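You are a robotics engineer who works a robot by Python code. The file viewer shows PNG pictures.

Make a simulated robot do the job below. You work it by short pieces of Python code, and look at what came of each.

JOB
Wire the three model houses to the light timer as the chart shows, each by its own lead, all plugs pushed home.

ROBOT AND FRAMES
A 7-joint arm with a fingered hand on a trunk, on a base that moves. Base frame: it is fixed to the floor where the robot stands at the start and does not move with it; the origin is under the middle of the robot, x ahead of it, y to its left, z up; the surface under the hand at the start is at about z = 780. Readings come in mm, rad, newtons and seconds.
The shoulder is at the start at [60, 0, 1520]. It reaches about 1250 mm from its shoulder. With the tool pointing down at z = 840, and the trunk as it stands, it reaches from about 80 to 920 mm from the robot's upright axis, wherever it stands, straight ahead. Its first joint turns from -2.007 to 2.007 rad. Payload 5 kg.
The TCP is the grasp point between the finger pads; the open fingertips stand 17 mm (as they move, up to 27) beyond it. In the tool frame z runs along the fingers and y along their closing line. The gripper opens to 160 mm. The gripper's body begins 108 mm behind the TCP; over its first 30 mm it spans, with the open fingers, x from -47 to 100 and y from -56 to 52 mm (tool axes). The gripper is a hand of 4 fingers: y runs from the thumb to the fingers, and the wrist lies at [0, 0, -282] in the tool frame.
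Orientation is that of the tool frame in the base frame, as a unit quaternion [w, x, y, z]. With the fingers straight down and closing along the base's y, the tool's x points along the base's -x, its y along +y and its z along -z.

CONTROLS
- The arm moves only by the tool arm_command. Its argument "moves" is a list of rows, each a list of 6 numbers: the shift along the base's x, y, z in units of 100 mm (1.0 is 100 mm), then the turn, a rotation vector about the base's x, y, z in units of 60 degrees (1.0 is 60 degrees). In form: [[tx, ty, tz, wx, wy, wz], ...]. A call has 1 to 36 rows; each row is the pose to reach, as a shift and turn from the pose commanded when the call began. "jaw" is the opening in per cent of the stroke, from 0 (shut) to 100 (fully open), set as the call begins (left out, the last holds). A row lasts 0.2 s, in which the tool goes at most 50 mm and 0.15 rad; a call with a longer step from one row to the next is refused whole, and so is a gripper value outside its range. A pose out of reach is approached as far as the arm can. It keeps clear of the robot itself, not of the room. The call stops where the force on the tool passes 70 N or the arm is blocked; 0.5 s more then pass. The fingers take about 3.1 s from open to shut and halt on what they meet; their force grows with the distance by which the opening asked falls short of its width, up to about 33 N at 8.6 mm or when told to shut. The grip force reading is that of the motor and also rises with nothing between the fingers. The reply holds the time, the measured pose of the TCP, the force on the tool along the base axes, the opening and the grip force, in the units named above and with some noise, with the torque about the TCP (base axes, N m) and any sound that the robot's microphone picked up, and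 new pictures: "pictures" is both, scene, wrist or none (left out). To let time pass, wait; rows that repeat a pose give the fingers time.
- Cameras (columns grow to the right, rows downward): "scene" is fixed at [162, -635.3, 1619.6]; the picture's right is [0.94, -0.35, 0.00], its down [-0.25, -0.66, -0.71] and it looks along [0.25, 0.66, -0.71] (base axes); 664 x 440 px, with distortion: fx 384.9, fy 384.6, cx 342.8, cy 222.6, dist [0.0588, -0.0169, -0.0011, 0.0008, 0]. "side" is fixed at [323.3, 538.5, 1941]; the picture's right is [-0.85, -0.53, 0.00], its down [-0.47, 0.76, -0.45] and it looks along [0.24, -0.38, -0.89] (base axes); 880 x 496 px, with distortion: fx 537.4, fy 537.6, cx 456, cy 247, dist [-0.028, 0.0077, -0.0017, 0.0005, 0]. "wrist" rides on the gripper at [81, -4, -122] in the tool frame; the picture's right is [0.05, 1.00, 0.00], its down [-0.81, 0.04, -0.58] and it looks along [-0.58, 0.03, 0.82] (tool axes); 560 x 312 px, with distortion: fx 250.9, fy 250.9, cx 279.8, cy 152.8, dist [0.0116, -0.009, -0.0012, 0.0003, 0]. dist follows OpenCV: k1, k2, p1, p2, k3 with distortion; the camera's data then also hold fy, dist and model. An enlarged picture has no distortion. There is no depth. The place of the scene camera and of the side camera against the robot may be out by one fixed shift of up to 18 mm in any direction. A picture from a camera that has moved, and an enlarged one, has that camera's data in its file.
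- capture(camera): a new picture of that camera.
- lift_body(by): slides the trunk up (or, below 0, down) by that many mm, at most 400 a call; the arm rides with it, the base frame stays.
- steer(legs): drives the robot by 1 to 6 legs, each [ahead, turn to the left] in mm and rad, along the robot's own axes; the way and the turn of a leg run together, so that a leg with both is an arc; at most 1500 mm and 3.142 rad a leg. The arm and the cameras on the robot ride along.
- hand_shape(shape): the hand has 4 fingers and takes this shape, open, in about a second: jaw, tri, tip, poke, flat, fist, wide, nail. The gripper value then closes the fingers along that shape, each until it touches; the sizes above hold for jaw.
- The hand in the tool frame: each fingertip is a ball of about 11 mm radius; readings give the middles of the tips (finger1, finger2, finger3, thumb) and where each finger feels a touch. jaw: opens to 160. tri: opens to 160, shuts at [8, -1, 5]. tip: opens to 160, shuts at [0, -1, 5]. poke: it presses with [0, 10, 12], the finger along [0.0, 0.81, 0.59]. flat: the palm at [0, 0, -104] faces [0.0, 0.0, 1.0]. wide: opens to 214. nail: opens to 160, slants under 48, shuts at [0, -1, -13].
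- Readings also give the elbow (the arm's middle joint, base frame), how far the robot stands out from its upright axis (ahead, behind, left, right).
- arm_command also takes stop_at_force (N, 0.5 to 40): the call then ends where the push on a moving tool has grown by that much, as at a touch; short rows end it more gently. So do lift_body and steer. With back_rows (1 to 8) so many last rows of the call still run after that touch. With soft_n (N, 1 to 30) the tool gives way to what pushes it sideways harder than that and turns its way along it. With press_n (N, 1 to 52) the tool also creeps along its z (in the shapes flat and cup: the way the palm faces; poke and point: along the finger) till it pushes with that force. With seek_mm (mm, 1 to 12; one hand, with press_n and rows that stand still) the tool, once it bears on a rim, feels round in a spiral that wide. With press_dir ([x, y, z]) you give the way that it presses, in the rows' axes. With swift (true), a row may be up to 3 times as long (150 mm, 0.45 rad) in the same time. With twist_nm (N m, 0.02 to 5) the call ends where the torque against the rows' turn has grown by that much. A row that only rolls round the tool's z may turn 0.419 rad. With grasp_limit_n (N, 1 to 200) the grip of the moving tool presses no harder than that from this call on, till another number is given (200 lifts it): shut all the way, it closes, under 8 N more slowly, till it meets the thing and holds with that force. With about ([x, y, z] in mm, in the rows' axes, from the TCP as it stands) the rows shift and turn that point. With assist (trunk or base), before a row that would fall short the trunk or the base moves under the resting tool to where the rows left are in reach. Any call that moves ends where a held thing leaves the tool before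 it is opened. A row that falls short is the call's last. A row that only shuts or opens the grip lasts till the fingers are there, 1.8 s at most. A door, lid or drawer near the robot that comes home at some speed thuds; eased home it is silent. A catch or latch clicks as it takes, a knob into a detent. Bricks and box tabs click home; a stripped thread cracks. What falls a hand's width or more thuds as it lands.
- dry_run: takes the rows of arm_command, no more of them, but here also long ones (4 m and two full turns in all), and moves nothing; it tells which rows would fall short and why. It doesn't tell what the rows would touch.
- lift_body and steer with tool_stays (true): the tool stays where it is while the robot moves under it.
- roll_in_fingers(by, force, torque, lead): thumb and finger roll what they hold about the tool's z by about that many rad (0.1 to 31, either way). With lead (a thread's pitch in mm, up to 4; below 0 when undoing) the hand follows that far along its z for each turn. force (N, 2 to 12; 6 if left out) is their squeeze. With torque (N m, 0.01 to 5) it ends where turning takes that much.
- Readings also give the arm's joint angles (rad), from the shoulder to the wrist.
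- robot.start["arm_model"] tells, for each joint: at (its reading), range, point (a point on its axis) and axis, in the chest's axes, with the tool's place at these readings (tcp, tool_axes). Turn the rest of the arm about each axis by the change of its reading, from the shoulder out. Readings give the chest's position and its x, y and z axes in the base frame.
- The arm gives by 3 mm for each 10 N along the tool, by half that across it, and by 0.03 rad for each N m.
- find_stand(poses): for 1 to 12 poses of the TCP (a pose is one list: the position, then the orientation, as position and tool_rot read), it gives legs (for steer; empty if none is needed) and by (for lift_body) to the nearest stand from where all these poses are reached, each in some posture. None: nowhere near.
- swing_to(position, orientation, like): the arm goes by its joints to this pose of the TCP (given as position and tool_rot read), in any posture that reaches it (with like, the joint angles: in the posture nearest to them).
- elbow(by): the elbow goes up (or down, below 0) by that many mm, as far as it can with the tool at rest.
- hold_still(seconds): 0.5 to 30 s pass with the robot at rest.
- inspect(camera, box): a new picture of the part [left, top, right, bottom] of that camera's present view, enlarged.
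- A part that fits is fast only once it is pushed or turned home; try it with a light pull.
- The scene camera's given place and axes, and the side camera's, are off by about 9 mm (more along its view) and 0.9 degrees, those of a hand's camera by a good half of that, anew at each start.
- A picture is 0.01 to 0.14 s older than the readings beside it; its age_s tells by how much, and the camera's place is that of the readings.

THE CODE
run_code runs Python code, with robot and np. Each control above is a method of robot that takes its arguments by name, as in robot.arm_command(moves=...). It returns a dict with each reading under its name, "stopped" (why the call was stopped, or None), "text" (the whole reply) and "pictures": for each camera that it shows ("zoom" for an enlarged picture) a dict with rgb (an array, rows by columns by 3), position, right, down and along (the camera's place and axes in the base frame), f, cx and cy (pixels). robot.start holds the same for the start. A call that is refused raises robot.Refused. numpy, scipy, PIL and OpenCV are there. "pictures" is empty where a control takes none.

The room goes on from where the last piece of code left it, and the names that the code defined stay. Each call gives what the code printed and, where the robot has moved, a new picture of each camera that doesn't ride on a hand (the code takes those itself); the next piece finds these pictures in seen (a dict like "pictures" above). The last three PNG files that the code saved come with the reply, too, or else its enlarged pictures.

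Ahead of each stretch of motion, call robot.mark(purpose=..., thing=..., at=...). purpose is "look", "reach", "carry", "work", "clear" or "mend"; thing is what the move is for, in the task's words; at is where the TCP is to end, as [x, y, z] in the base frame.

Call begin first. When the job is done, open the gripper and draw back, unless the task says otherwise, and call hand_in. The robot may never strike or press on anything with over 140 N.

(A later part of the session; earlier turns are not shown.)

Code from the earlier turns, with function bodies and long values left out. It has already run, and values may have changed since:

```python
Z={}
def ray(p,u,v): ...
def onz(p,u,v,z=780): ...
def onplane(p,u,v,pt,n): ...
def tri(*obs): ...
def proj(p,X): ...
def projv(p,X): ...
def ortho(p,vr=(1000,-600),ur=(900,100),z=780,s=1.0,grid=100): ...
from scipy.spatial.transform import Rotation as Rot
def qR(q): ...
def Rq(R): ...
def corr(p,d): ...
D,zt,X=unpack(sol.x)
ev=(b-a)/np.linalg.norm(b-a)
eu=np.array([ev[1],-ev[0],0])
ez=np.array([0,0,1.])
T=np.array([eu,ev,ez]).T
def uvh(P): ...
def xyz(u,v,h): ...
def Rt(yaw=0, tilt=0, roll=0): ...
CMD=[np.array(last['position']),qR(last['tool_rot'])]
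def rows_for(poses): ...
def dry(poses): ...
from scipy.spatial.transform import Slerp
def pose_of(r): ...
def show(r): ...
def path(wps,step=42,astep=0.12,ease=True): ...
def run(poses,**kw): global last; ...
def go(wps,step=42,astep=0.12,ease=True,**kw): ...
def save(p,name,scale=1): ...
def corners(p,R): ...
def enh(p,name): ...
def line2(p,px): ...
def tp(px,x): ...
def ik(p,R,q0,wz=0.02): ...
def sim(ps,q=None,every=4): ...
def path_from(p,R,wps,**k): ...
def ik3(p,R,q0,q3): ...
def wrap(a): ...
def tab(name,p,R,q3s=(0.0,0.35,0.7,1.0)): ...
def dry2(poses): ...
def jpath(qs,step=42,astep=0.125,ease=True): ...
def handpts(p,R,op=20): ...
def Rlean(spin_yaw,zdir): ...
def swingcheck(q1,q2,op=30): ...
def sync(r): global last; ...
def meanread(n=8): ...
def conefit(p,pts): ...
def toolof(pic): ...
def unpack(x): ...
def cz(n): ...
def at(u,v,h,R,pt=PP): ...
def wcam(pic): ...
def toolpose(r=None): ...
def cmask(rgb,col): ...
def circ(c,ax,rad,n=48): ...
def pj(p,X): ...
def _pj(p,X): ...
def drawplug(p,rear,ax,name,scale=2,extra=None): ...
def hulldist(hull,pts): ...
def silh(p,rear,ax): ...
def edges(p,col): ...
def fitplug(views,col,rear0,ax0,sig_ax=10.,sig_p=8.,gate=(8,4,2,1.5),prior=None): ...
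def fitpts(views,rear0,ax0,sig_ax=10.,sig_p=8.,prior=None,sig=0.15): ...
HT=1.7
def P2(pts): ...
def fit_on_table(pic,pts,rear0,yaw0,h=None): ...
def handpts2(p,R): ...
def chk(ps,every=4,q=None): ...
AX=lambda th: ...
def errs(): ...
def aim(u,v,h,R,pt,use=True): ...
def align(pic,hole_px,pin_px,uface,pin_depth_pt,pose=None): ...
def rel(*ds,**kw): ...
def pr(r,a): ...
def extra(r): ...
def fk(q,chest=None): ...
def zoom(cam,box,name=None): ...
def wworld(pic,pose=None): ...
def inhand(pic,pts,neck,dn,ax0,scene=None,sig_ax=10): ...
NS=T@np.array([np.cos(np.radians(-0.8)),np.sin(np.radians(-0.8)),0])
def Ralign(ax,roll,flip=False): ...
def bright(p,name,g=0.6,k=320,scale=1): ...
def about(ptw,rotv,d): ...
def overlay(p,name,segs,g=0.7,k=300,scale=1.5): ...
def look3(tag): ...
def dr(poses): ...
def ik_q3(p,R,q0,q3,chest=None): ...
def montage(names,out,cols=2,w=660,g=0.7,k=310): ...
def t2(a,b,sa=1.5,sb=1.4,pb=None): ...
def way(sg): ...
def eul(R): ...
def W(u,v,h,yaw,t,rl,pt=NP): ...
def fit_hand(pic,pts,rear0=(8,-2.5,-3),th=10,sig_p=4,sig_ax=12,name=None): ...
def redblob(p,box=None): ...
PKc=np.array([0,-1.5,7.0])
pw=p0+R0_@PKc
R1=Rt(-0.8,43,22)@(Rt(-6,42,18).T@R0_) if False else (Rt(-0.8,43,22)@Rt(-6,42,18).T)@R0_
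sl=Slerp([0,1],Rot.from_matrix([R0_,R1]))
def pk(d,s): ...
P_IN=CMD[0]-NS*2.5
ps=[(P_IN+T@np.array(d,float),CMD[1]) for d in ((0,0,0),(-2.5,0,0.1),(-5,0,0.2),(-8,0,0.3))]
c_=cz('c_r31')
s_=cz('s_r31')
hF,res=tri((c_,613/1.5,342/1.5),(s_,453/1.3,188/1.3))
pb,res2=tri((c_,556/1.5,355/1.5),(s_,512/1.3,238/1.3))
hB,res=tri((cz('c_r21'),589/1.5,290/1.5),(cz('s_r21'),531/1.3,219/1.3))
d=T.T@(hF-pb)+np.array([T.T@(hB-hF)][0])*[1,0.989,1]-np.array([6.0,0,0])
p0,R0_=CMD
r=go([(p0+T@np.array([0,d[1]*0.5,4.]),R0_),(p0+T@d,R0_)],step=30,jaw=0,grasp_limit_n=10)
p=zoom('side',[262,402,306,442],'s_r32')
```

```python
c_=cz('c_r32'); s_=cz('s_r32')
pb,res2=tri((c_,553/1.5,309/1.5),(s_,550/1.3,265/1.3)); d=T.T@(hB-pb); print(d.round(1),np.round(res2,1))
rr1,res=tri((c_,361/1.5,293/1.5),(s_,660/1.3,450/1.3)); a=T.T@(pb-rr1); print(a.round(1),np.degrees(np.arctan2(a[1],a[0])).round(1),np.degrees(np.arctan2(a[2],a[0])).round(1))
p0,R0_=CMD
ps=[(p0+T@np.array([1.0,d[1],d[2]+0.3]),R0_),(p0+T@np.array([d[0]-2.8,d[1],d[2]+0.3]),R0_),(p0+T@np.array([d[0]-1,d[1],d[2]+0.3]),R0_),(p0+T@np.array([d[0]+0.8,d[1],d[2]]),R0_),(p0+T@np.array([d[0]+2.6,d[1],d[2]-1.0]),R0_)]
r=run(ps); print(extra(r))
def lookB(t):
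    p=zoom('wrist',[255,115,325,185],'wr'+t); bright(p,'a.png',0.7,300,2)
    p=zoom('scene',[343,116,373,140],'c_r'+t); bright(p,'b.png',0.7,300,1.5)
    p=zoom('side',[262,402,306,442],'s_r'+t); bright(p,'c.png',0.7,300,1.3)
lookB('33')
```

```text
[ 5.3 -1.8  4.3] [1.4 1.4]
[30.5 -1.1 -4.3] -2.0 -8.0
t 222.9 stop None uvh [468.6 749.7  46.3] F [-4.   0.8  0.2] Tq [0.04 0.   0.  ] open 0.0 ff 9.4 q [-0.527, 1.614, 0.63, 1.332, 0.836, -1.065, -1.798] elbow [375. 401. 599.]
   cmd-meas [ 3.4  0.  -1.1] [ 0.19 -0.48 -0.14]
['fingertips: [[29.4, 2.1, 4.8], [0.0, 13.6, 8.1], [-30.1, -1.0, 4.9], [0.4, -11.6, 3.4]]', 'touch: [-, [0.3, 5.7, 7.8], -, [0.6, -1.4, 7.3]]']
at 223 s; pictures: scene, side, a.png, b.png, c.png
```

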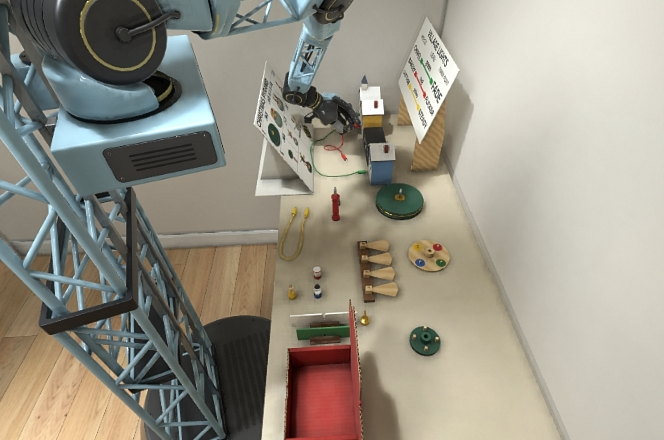

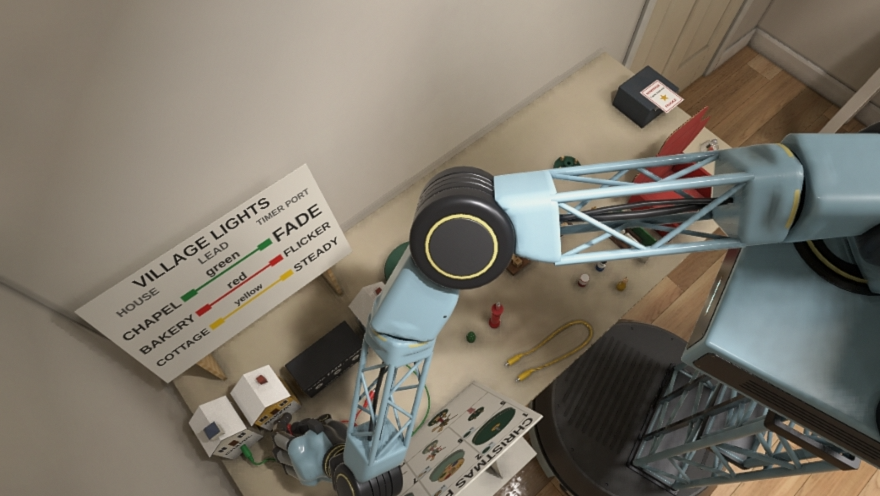

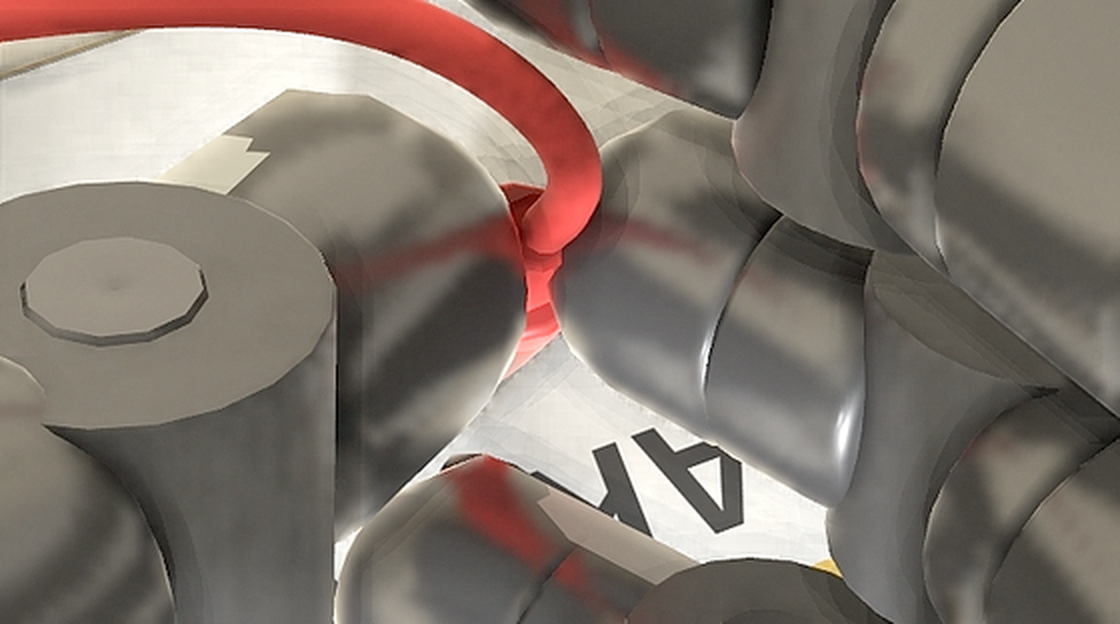

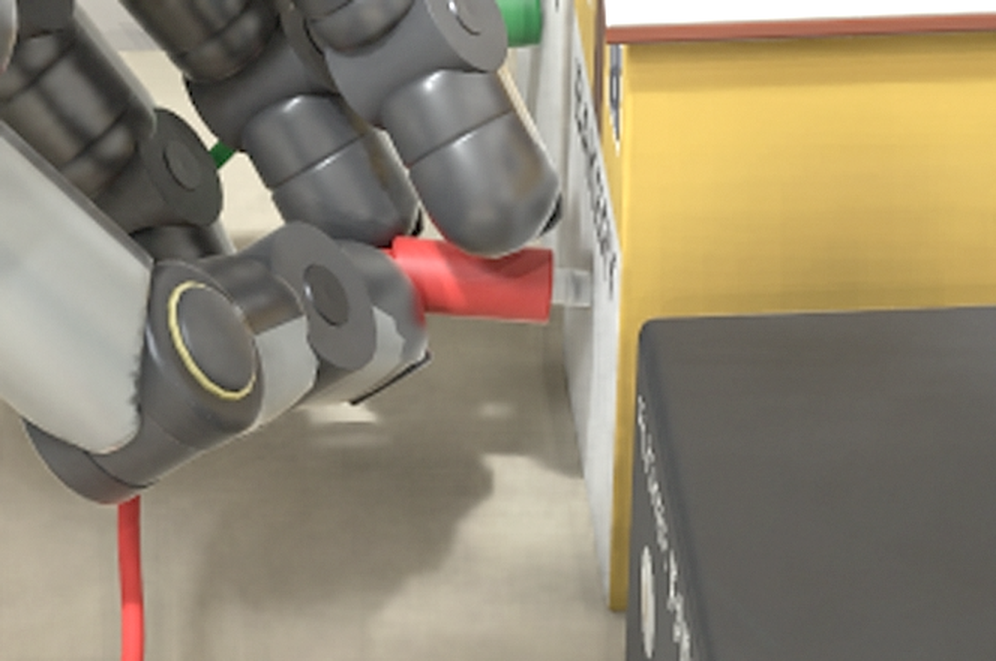

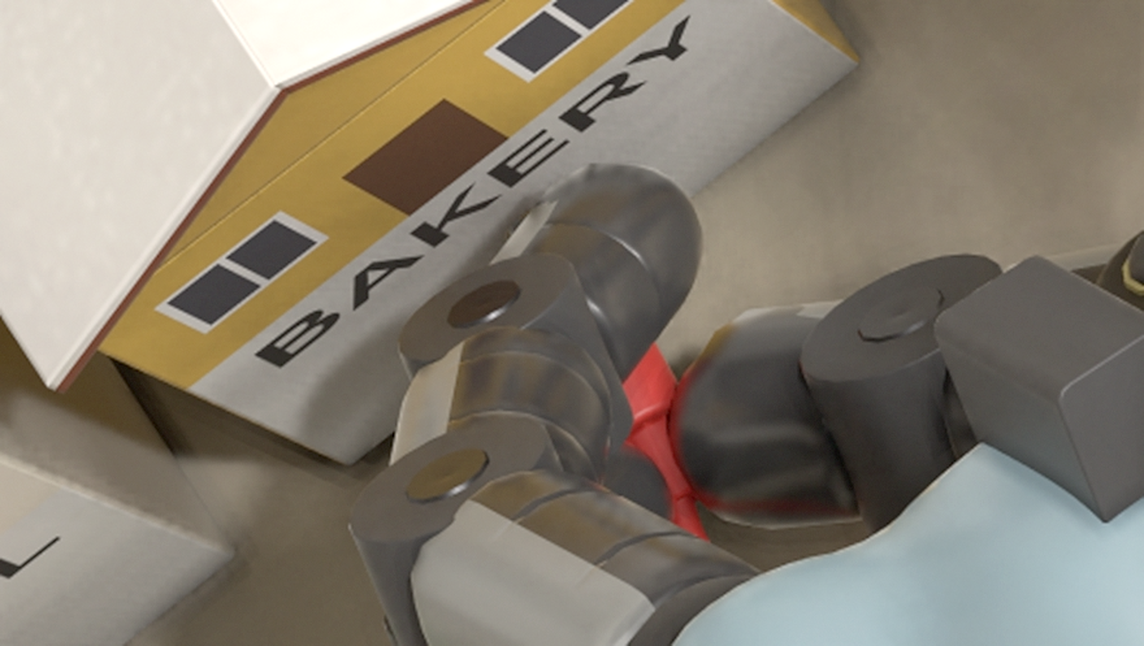

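```python
robot.mark(purpose='work',thing='red plug in the bakery',at=list(CMD[0]+T@np.array([8,-3,-6.])))
p0,R0_=CMD; pw=p0+R0_@np.array([0,2,7.5])
def st(rot,d): 
    dR=Rot.from_rotvec(np.radians(rot)*-R0_[:,1]).as_matrix(); return (pw+dR@(p0-pw)+T@np.array(d,float),dR@R0_)
ps=[st(1.5,(0,-0.6,-2.0)),st(3,(0.2,-1.3,-4.0)),st(4.5,(0.8,-2.0,-6.2)),st(4.5,(2.0,-2.4,-6.4)),st(4.5,(3.2,-2.6,-6.4))]
print(dr(ps+[st(4.5,(16,-3,-6.4))])[:150])
r=run(ps,grasp_limit_n=14); print(extra(r))
lookB('34')
```

```text
every row is in reach
fingertips at the last pose, as now bent (base frame): [[674.0, 583.0, 796.0], [697.0, 579.0, 819.0], [707.0, 552.0, 836.0], [68
t 224.2 stop None uvh [467.8 746.6  40.1] F [-6.7  0.6  1.1] Tq [0.03 0.04 0.09] open 0.0 ff 14.3 q [-0.559, 1.66, 0.621, 1.285, 0.808, -1.134, -1.775] elbow [361. 408. 581.]
   cmd-meas [ 7.   0.7 -1.7] [ 0.12 -0.39 -0.34]
['fingertips: [[30.3, -0.7, 4.3], [-0.6, 15.2, 7.5], [-30.3, -4.2, 2.7], [0.7, -9.4, 2.3]]', 'touch: [-, [-1.1, 6.7, 9.7], -, [2.5, 1.6, 7.3]]']
at 224 s; pictures: scene, side, a.png, b.png, c.png
```

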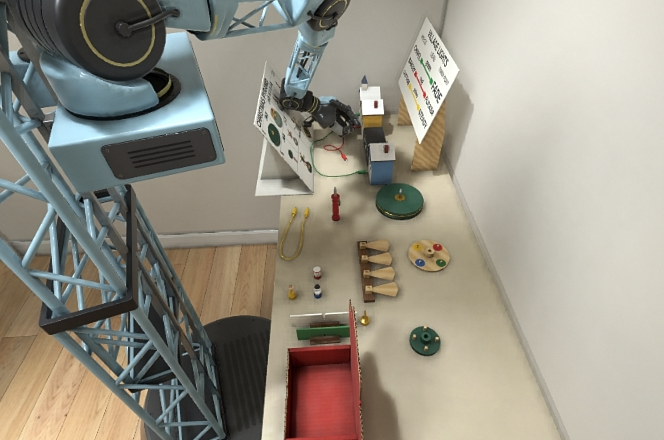

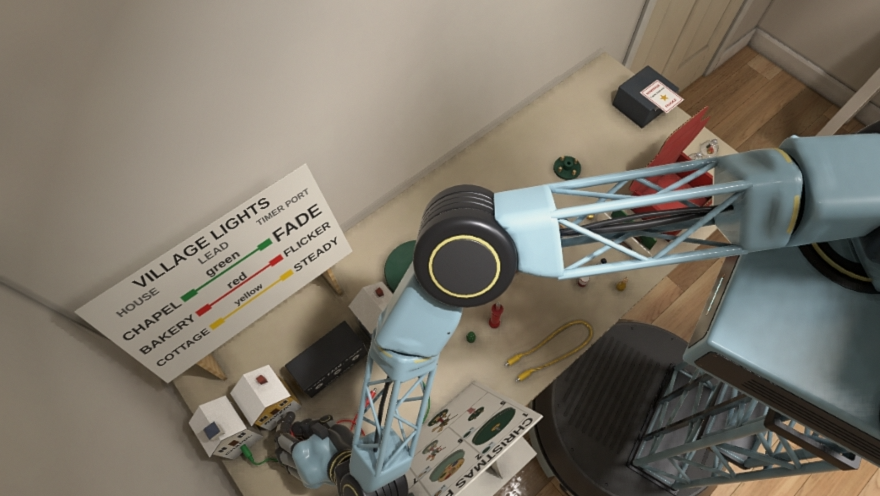

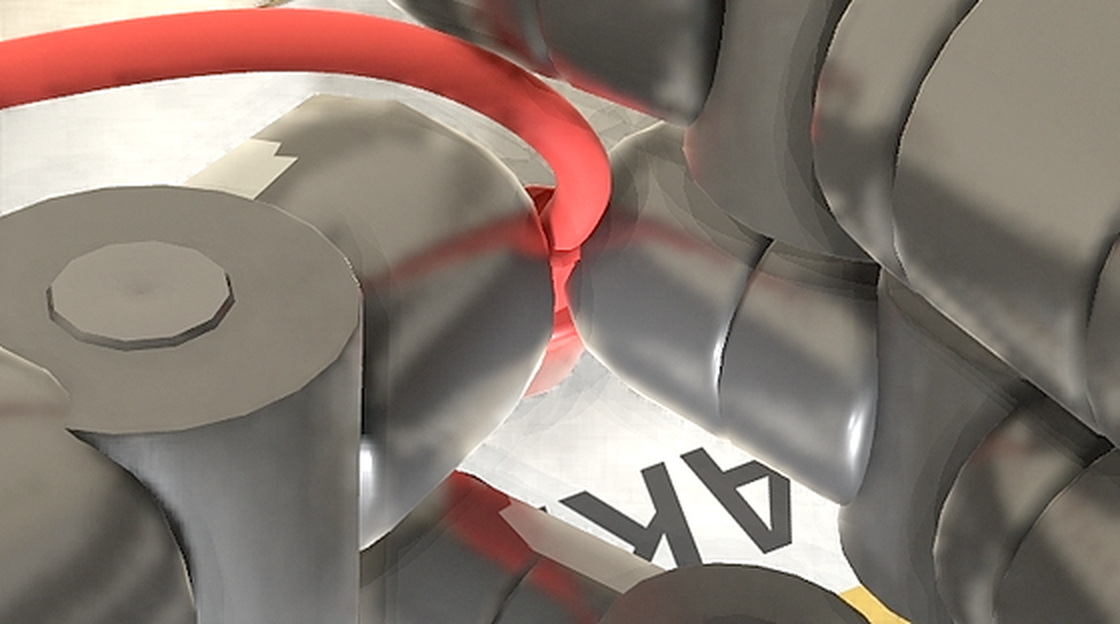

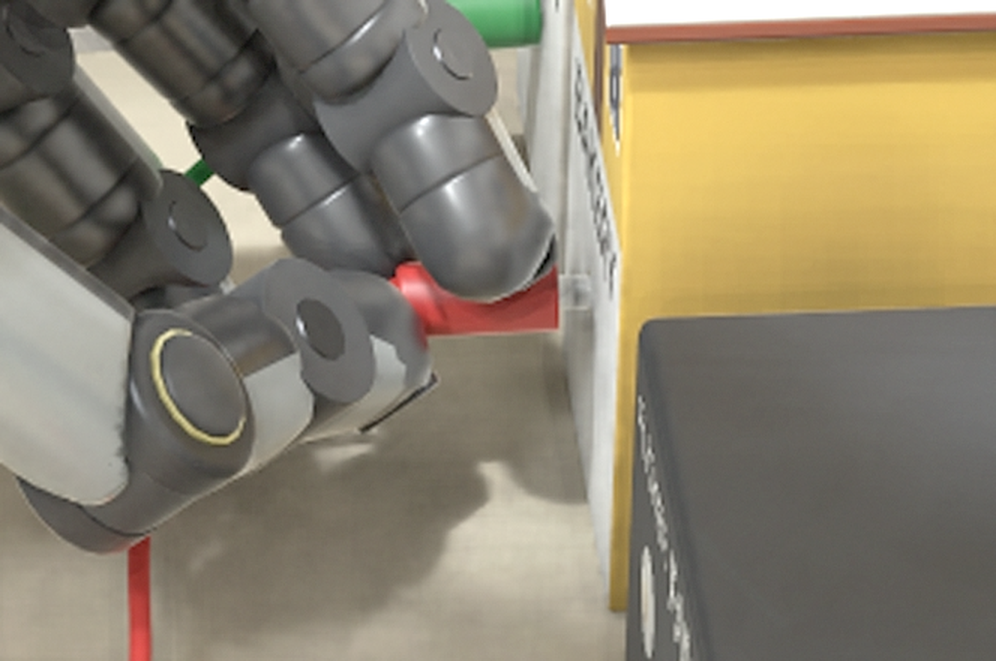

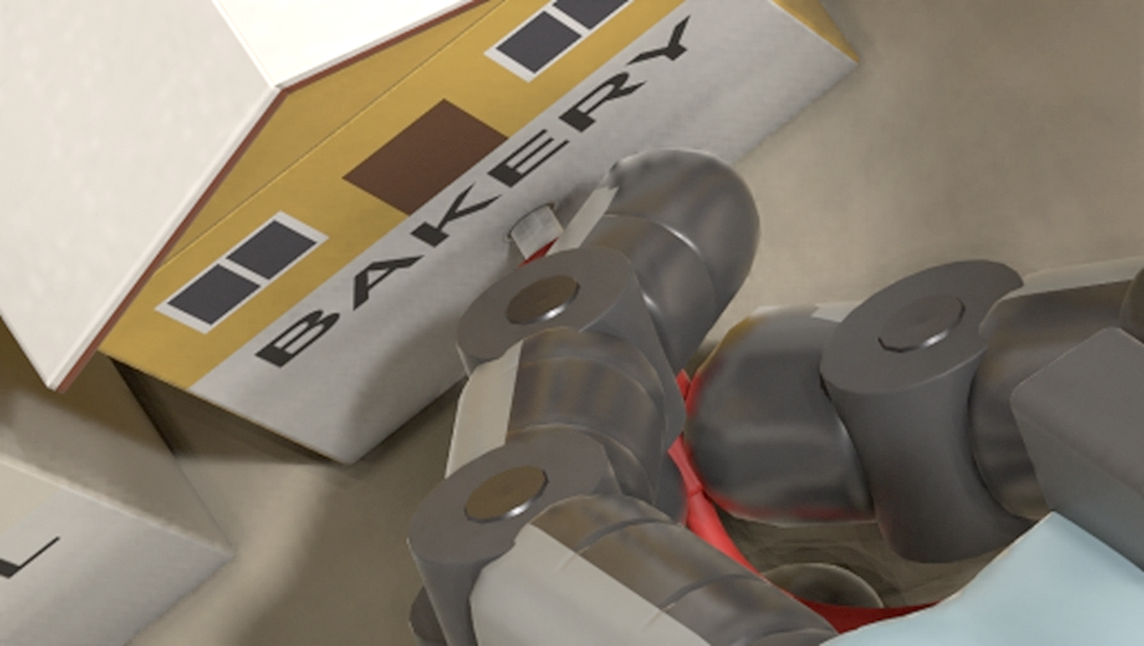

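```python
r=go([(CMD[0]+NS*11-ev*0.6+ez*0.3,CMD[1])],step=2.2,ease=False,grasp_limit_n=16); print(extra(r))
lookB('35')
```

```text
t 225.8 stop None uvh [475.5 746.   39.6] F [-14.1   1.1   1.5] Tq [-0.01  0.05  0.22] open 0.0 ff 15.6 q [-0.552, 1.656, 0.616, 1.285, 0.803, -1.121, -1.778] elbow [365. 412. 585.]
   cmd-meas [10.2  0.6 -0.9] [ 0.15 -0.47 -0.73]
['fingertips: [[29.4, -2.5, 3.1], [0.3, 16.6, 8.3], [-29.9, -4.3, 3.0], [0.3, -7.1, 2.0]]', 'touch: [-, [-1.9, 9.5, 9.8], -, [1.8, 1.4, 5.9]]', 'heard: snap']
at 226 s; pictures: scene, side, a.png, b.png, c.png
```

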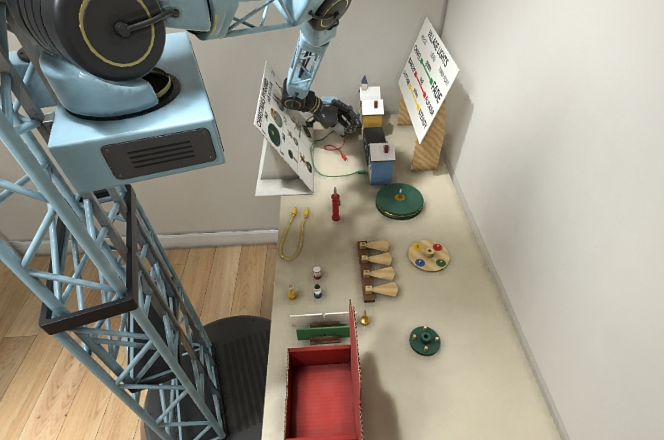

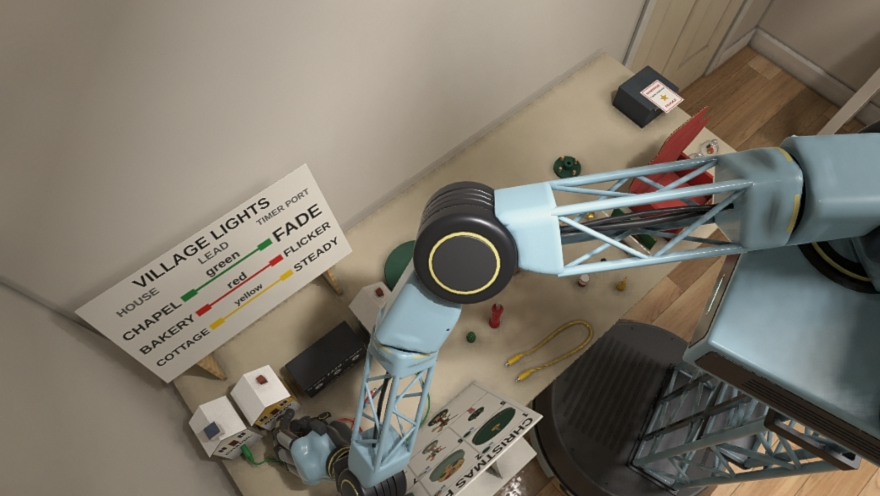

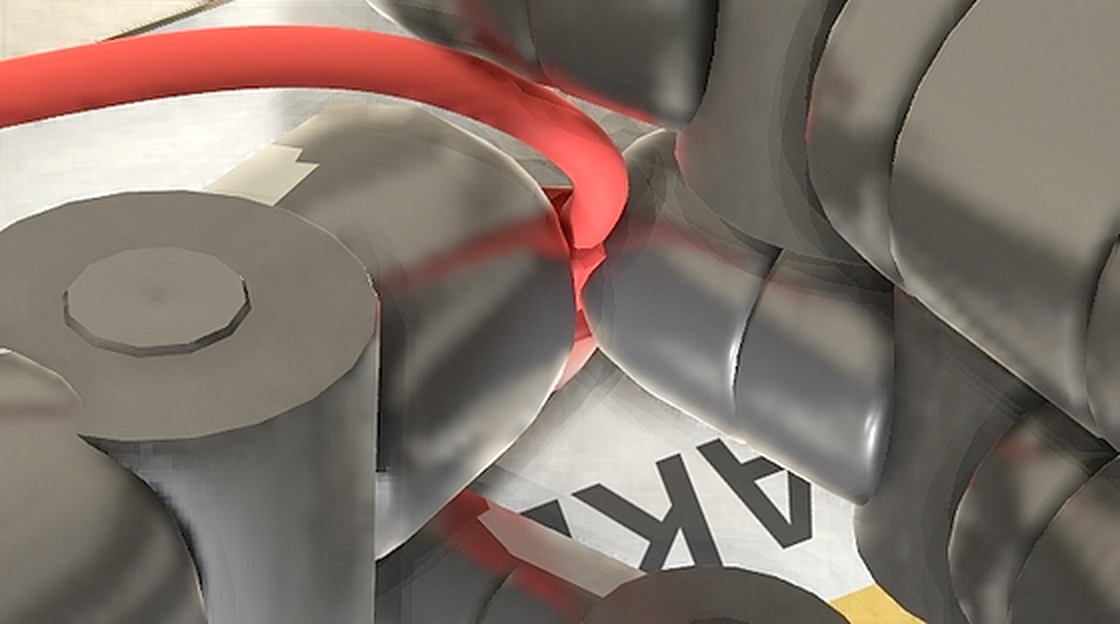

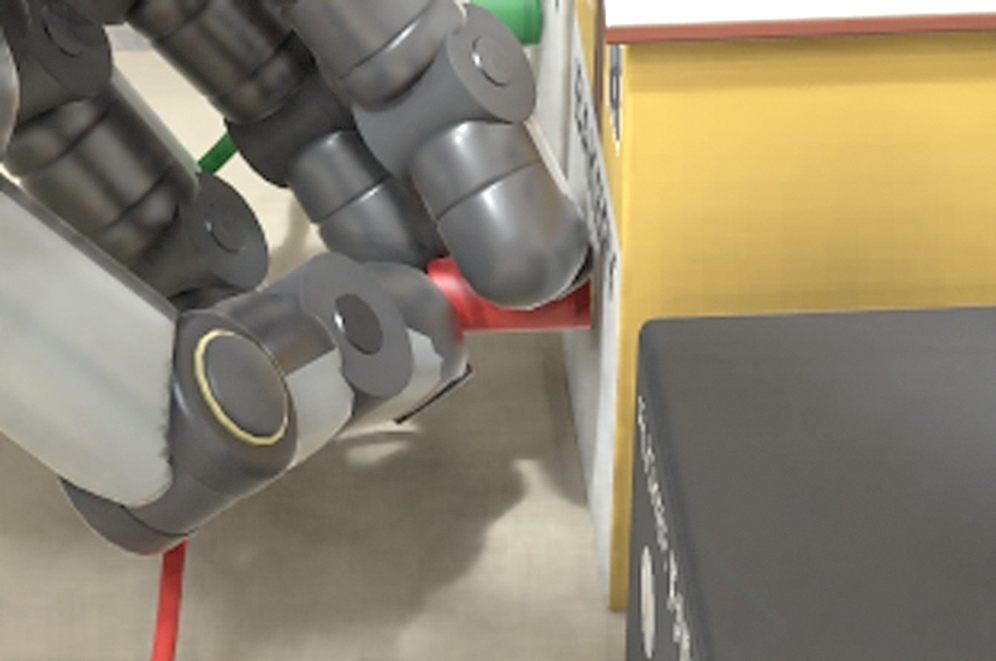

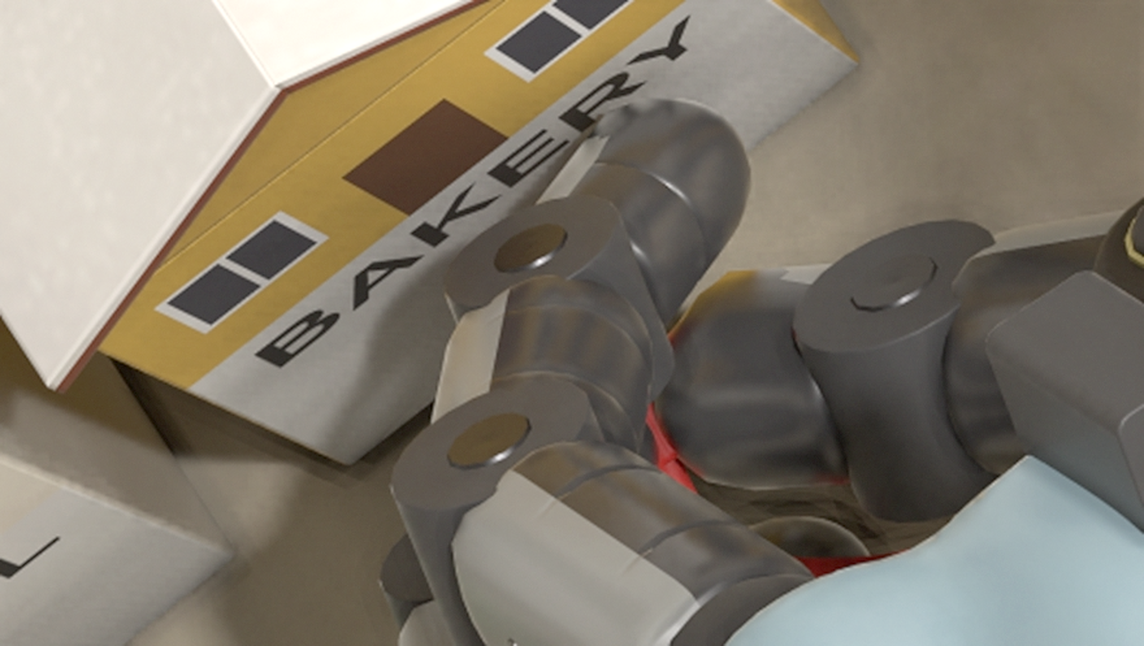

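```python
robot.mark(purpose='work',thing='red plug in the bakery (light pull)',at=list(CMD[0]-NS*11))
r=go([(CMD[0]-NS*11.3,CMD[1])],step=5.0,ease=False,grasp_limit_n=10); print(extra(r))
p=zoom('scene',[343,116,373,140],'c_r36'); bright(p,'a.png',0.7,300,1.5)
p=zoom('scene',[310,125,380,185],'c_r37'); bright(p,'b.png',0.8,280,1.5)
p=zoom('side',[335,360,425,440],'s_r37'); bright(p,'c.png',0.7,300,1.3)
```

```text
t 227.6 stop None uvh [472.7 744.   41.8] F [-0.5  1.4  1. ] Tq [ 0.02 -0.    0.05] open 0.0 ff 6.9 q [-0.557, 1.656, 0.614, 1.286, 0.81, -1.134, -1.77] elbow [359. 411. 582.]
   cmd-meas [ 1.8  2.7 -3.1] [ 0.13 -0.24 -0.3 ]
['fingertips: [[29.8, 2.3, 4.5], [-0.6, 15.5, 7.8], [-30.1, 0.1, 5.2], [0.0, -10.5, 2.5]]', 'touch: [-, [-2.5, 8.4, 10.7], -, [2.1, -0.3, 6.9]]']
at 228 s; pictures: scene, side, a.png, b.png, c.png
```

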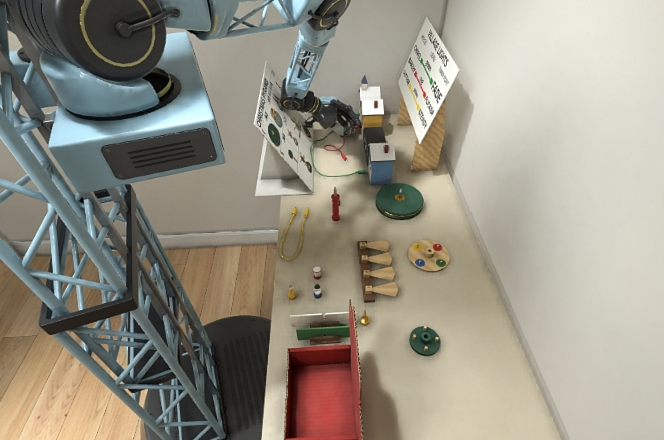

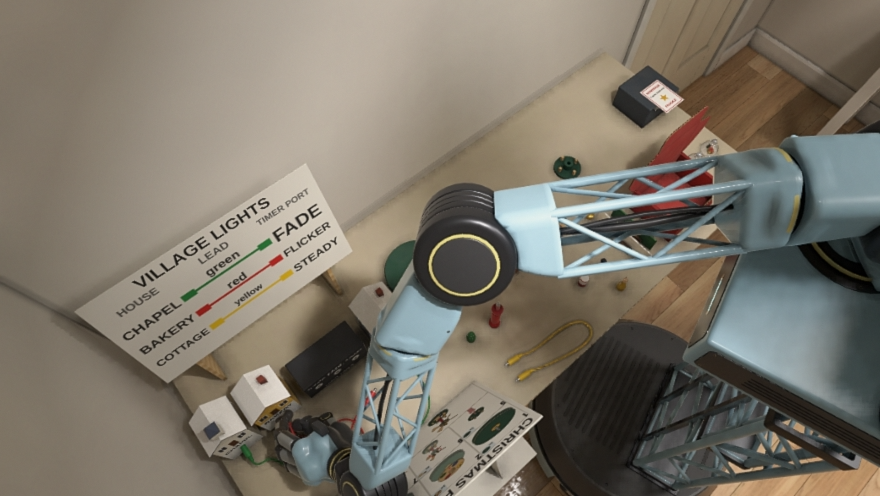

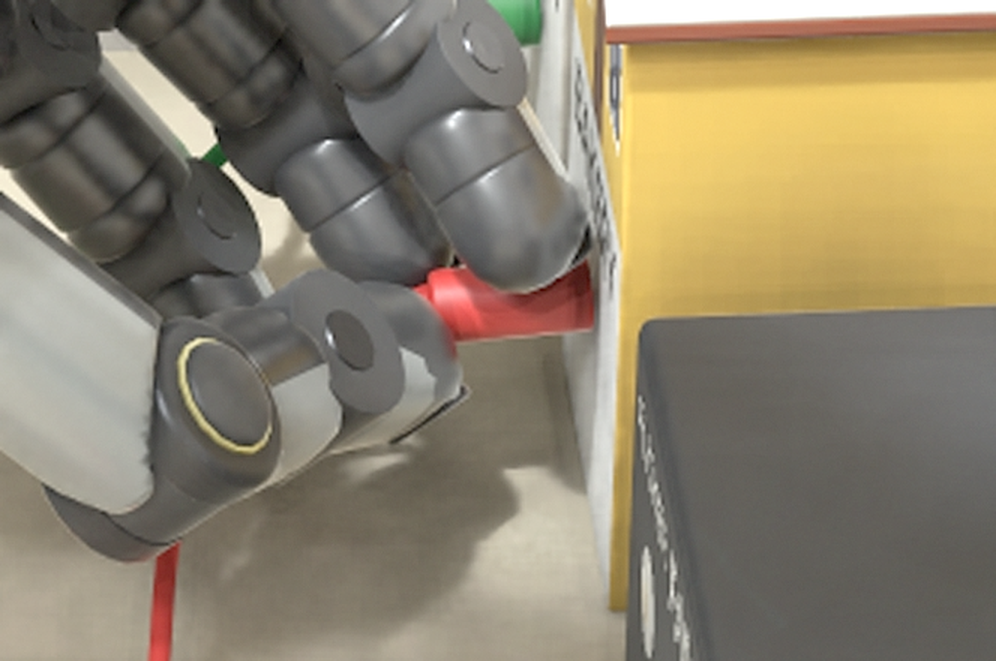

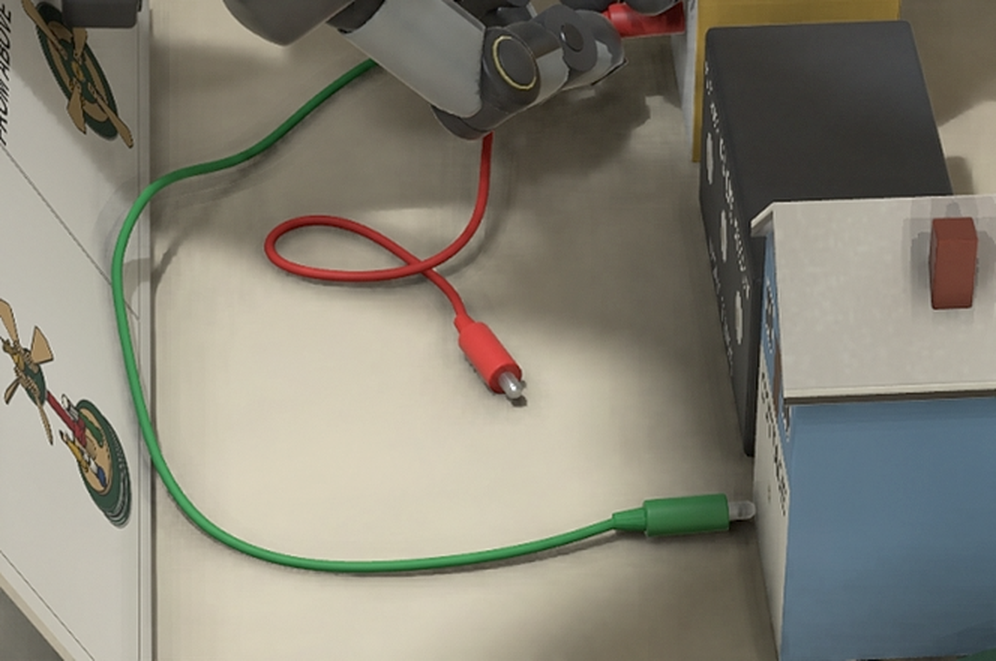

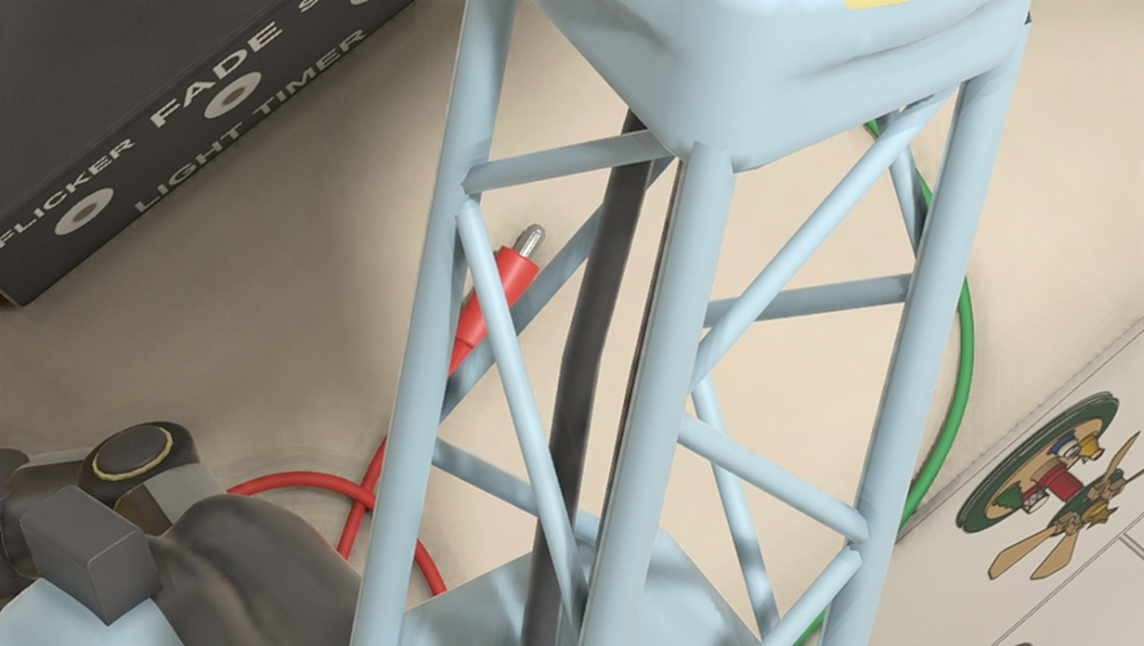

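```python
r=go([(CMD[0]-NS*3.2,CMD[1])],step=5.0,ease=False); print(extra(r))
p=zoom('scene',[343,116,373,140],'c_r38'); bright(p,'a.png',0.7,300,1.5)
c_=cz('c_r37')
for n,a in {'rear':(470,334),'front':(505,378),'cab1':(487,150),'cab2':(483,205),'cab3':(455,252),'cross':(425,267)}.items(): print(n,uvh(onz(c_,a[0]/1.5,a[1]/1.5,zt+(7.5 if n[0]!='c' else 5))).round(1))
print(uvh(tri((c_,505/1.5,378/1.5),(cz('s_r37'),519/1.3,258/1.3))[0]).round(1))
p0,R0_=CMD; y=R0_[:,1]; p0=p0+NS*2
robot.mark(purpose='clear',thing='red plug in the bakery',at=list(xyz(422,612,115)))
ps=[(p0+y*0.7,R0_),(p0+y*1.5,R0_),(p0+y*2+ez*5-eu*1,R0_)]
CM0=list(CMD); CMD[:]=ps[-1]
ps+=path([(xyz(468,742,72),Rt(-1,44,22)),(xyz(445,690,108),Rt(-5,32,18)),(xyz(422,612,115),Rt(-10,20,10))],step=36,astep=0.11)
CMD[:]=CM0
chk(ps,every=2)
r=run(ps,jaw=21,grasp_limit_n=200); print(extra(r))
p=zoom('wrist',[170,30,390,170],'wr39'); bright(p,'b.png',0.8,290,2)
p=zoom('scene',[310,105,390,185],'c_r39'); bright(p,'c.png',0.8,280,1.5)
```

```text
t 228.3 stop None uvh [473.2 744.9  40.4] F [2.3 1.6 1.9] Tq [ 0.   -0.04  0.05] open 0.0 ff 5.2 q [-0.559, 1.656, 0.614, 1.288, 0.81, -1.138, -1.768] elbow [359. 411. 582.]
   cmd-meas [-2.   1.8 -1.7] [ 0.19 -0.27 -0.16]
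['fingertips: [[30.1, 1.5, 3.9], [-0.3, 14.2, 9.3], [-29.4, -2.3, 3.6], [0.3, -8.7, 3.0]]', 'touch: [-, [-1.1, 7.3, 11.1], -, [1.5, 1.2, 6.6]]']
rear [425.3 602.2   7.5]
front [435.  577.2   7.5]
cab1 [439.1 713.2   5. ]
cab2 [435.2 679.8   5. ]
cab3 [423.7 652.8   5. ]
cross [413. 645.   5.]
[436.2 584.1   2.5]
0 [473. 747.  39.] [-0.56  1.66  0.61  1.28  0.81 -1.14 -1.77] 0.0 u 208.0 496.0 elb [360. 411. 579.]
2 [472. 749.  44.] [-0.56  1.65  0.62  1.29  0.81 -1.14 -1.77] 0.0 u 207.0 495.0 elb [360. 411. 583.]
4 [462. 731.  86.] [-0.47  1.54  0.66  1.45  0.87 -1.08 -1.81] 0.0 u 222.0 492.0 elb [396. 388. 640.]
6 [440. 677. 110.] [-0.36  1.45  0.72  1.63  1.   -1.01 -1.88] 0.0 u 239.0 484.0 elb [436. 347. 688.]
8 [425. 623. 115.] [-0.26  1.41  0.75  1.73  1.15 -0.95 -1.98] 0.0 u 259.0 479.0 elb [462. 311. 710.]
9 [422. 612. 115.] [-0.25  1.4   0.76  1.75  1.17 -0.94 -2.  ] 0.0 u 264.0 478.0 elb [467. 303. 713.]
t 230.8 stop None uvh [420.6 610.  118.8] F [0.3 0.2 1.4] Tq [0.01 0.01 0.  ] open 32.9 ff 0.0 q [-0.243, 1.395, 0.757, 1.754, 1.178, -0.935, -2.004] elbow [465. 298. 717.]
   cmd-meas [ 1.4  2.  -3.8] [-0.08 -0.14 -0.03]
['fingertips: [[29.5, 26.9, 4.9], [-1.2, 26.5, 6.8], [-30.5, 27.1, 6.4], [0.1, -28.5, 4.0]]']
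at 231 s; pictures: scene, side, a.png, b.png, c.png
```

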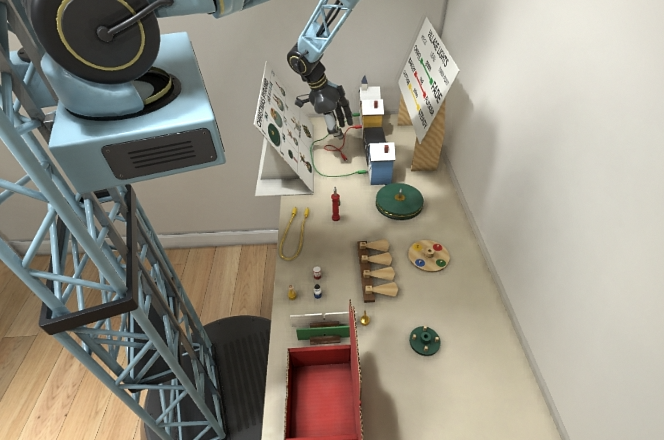

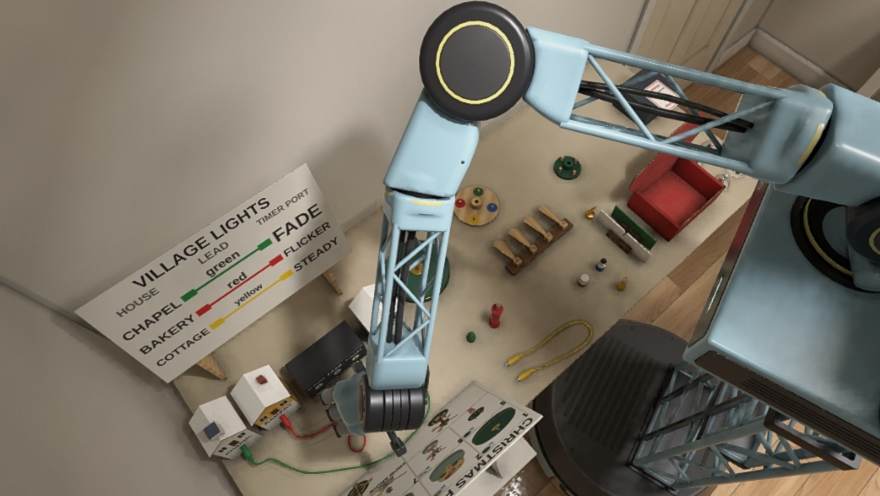

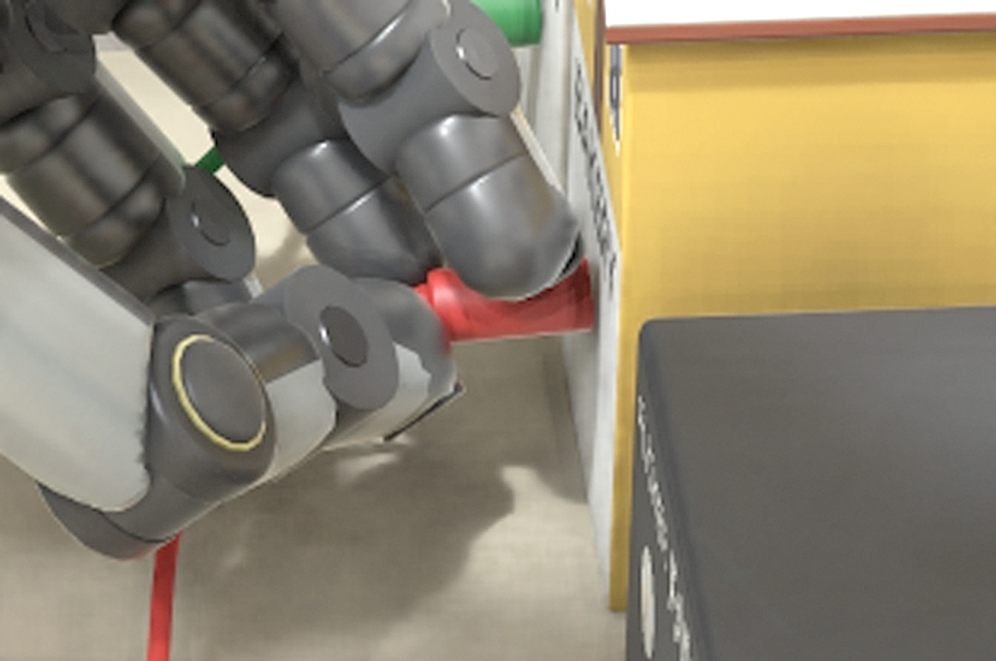

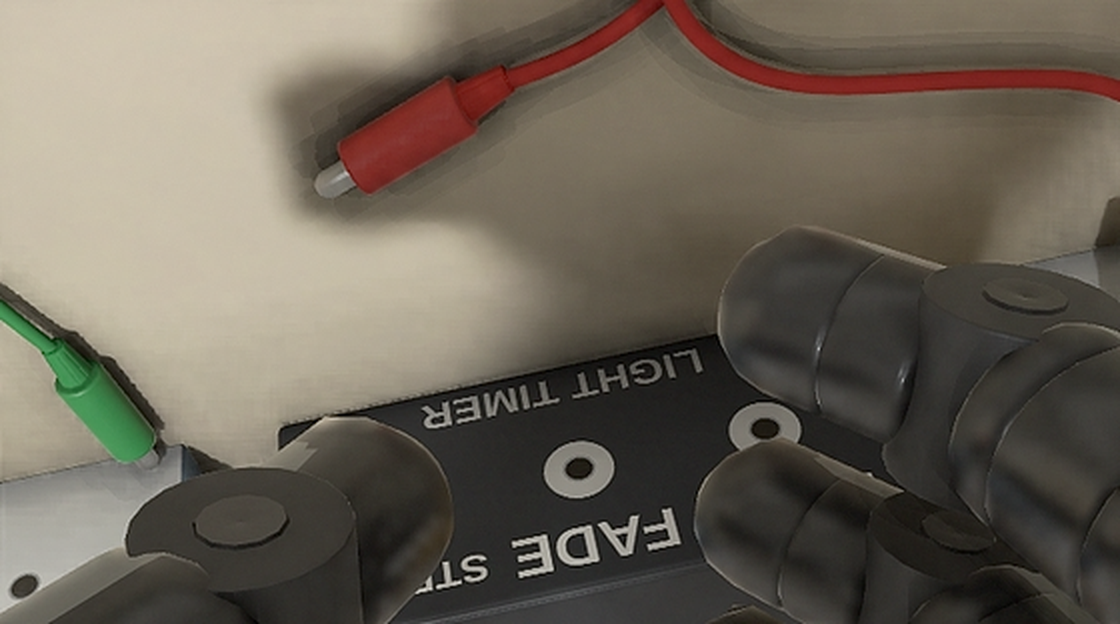

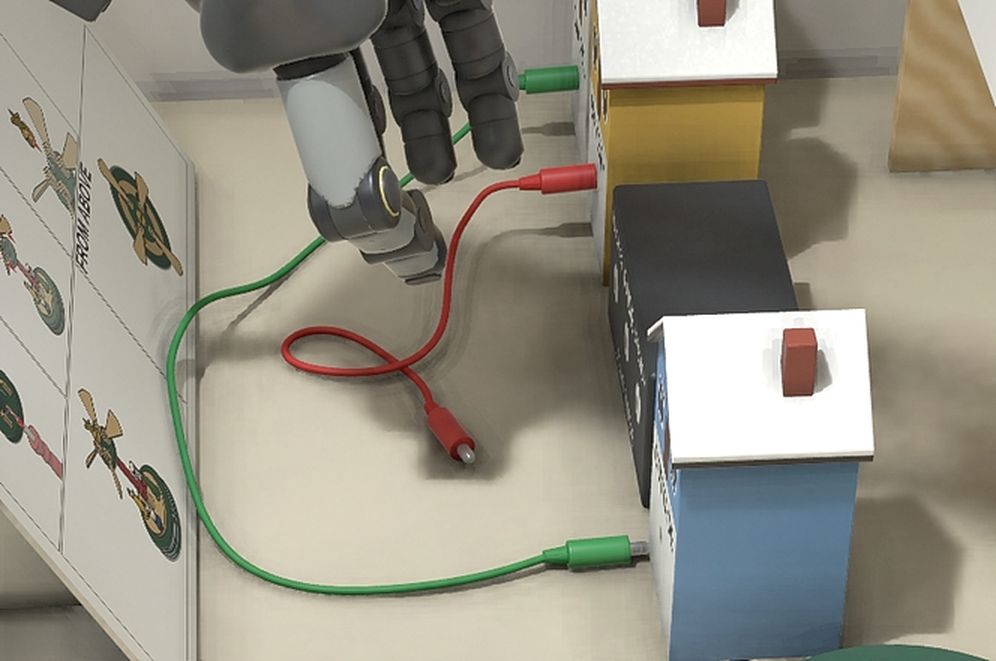

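```python
pts=[(444,78),(395,107),(342,140),(476,130),(425,163),(373,193),(340,158),(352,182),(463,92),(474,112)][:8]
RE2,AX2,w=fit_on_table(Z['wr39'],pts,(425.3,602.2),-68); drawplug(w,RE2,AX2,'a.png')
c_=cz('c_r39')
for px in ((690,35),(760,72),(850,83),(980,80),(1100,85)):
    print(px,[uvh(onz(w,*P2(px),zt+h)).round(0).tolist() for h in (4,10,16)],[(pj(c_,onz(w,*P2(px),zt+h)-T@np.array([-1,-3,5.]))*1.5).round(0).tolist() for h in (4,10,16)])
print(uvh(onz(w,*P2((281,428)),zt+HT)).round(1))
pts=[(60,395),(85,425),(120,460),(103,367),(130,400),(155,435),(150,452),(135,461)]
fit_on_table(Z['wr39'],pts,(473.5,499),0);
```

```text
rear [428.2 605.8   7.6] yaw -70.1 res 2.6
(690, 35) [[426.0, 652.0, 4.0], [422.0, 651.0, 10.0], [419.0, 649.0, 16.0]] [[432.0, 362.0], [424.0, 353.0], [415.0, 344.0]]
(760, 72) [[438.0, 666.0, 4.0], [433.0, 664.0, 10.0], [429.0, 663.0, 16.0]] [[455.0, 343.0], [446.0, 334.0], [437.0, 326.0]]
(850, 83) [[445.0, 685.0, 4.0], [440.0, 683.0, 10.0], [436.0, 681.0, 16.0]] [[467.0, 318.0], [458.0, 310.0], [448.0, 302.0]]
(980, 80) [[451.0, 714.0, 4.0], [446.0, 711.0, 10.0], [442.0, 708.0, 16.0]] [[475.0, 282.0], [466.0, 276.0], [456.0, 269.0]]
(1100, 85) [[459.0, 742.0, 4.0], [454.0, 738.0, 10.0], [449.0, 734.0, 16.0]] [[487.0, 248.0], [478.0, 242.0], [468.0, 237.0]]
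[513.3 540.4   1.7]
rear [475.2 504.8   7.7] yaw 3.8 res 1.3
at 231 s; pictures: a.png
```

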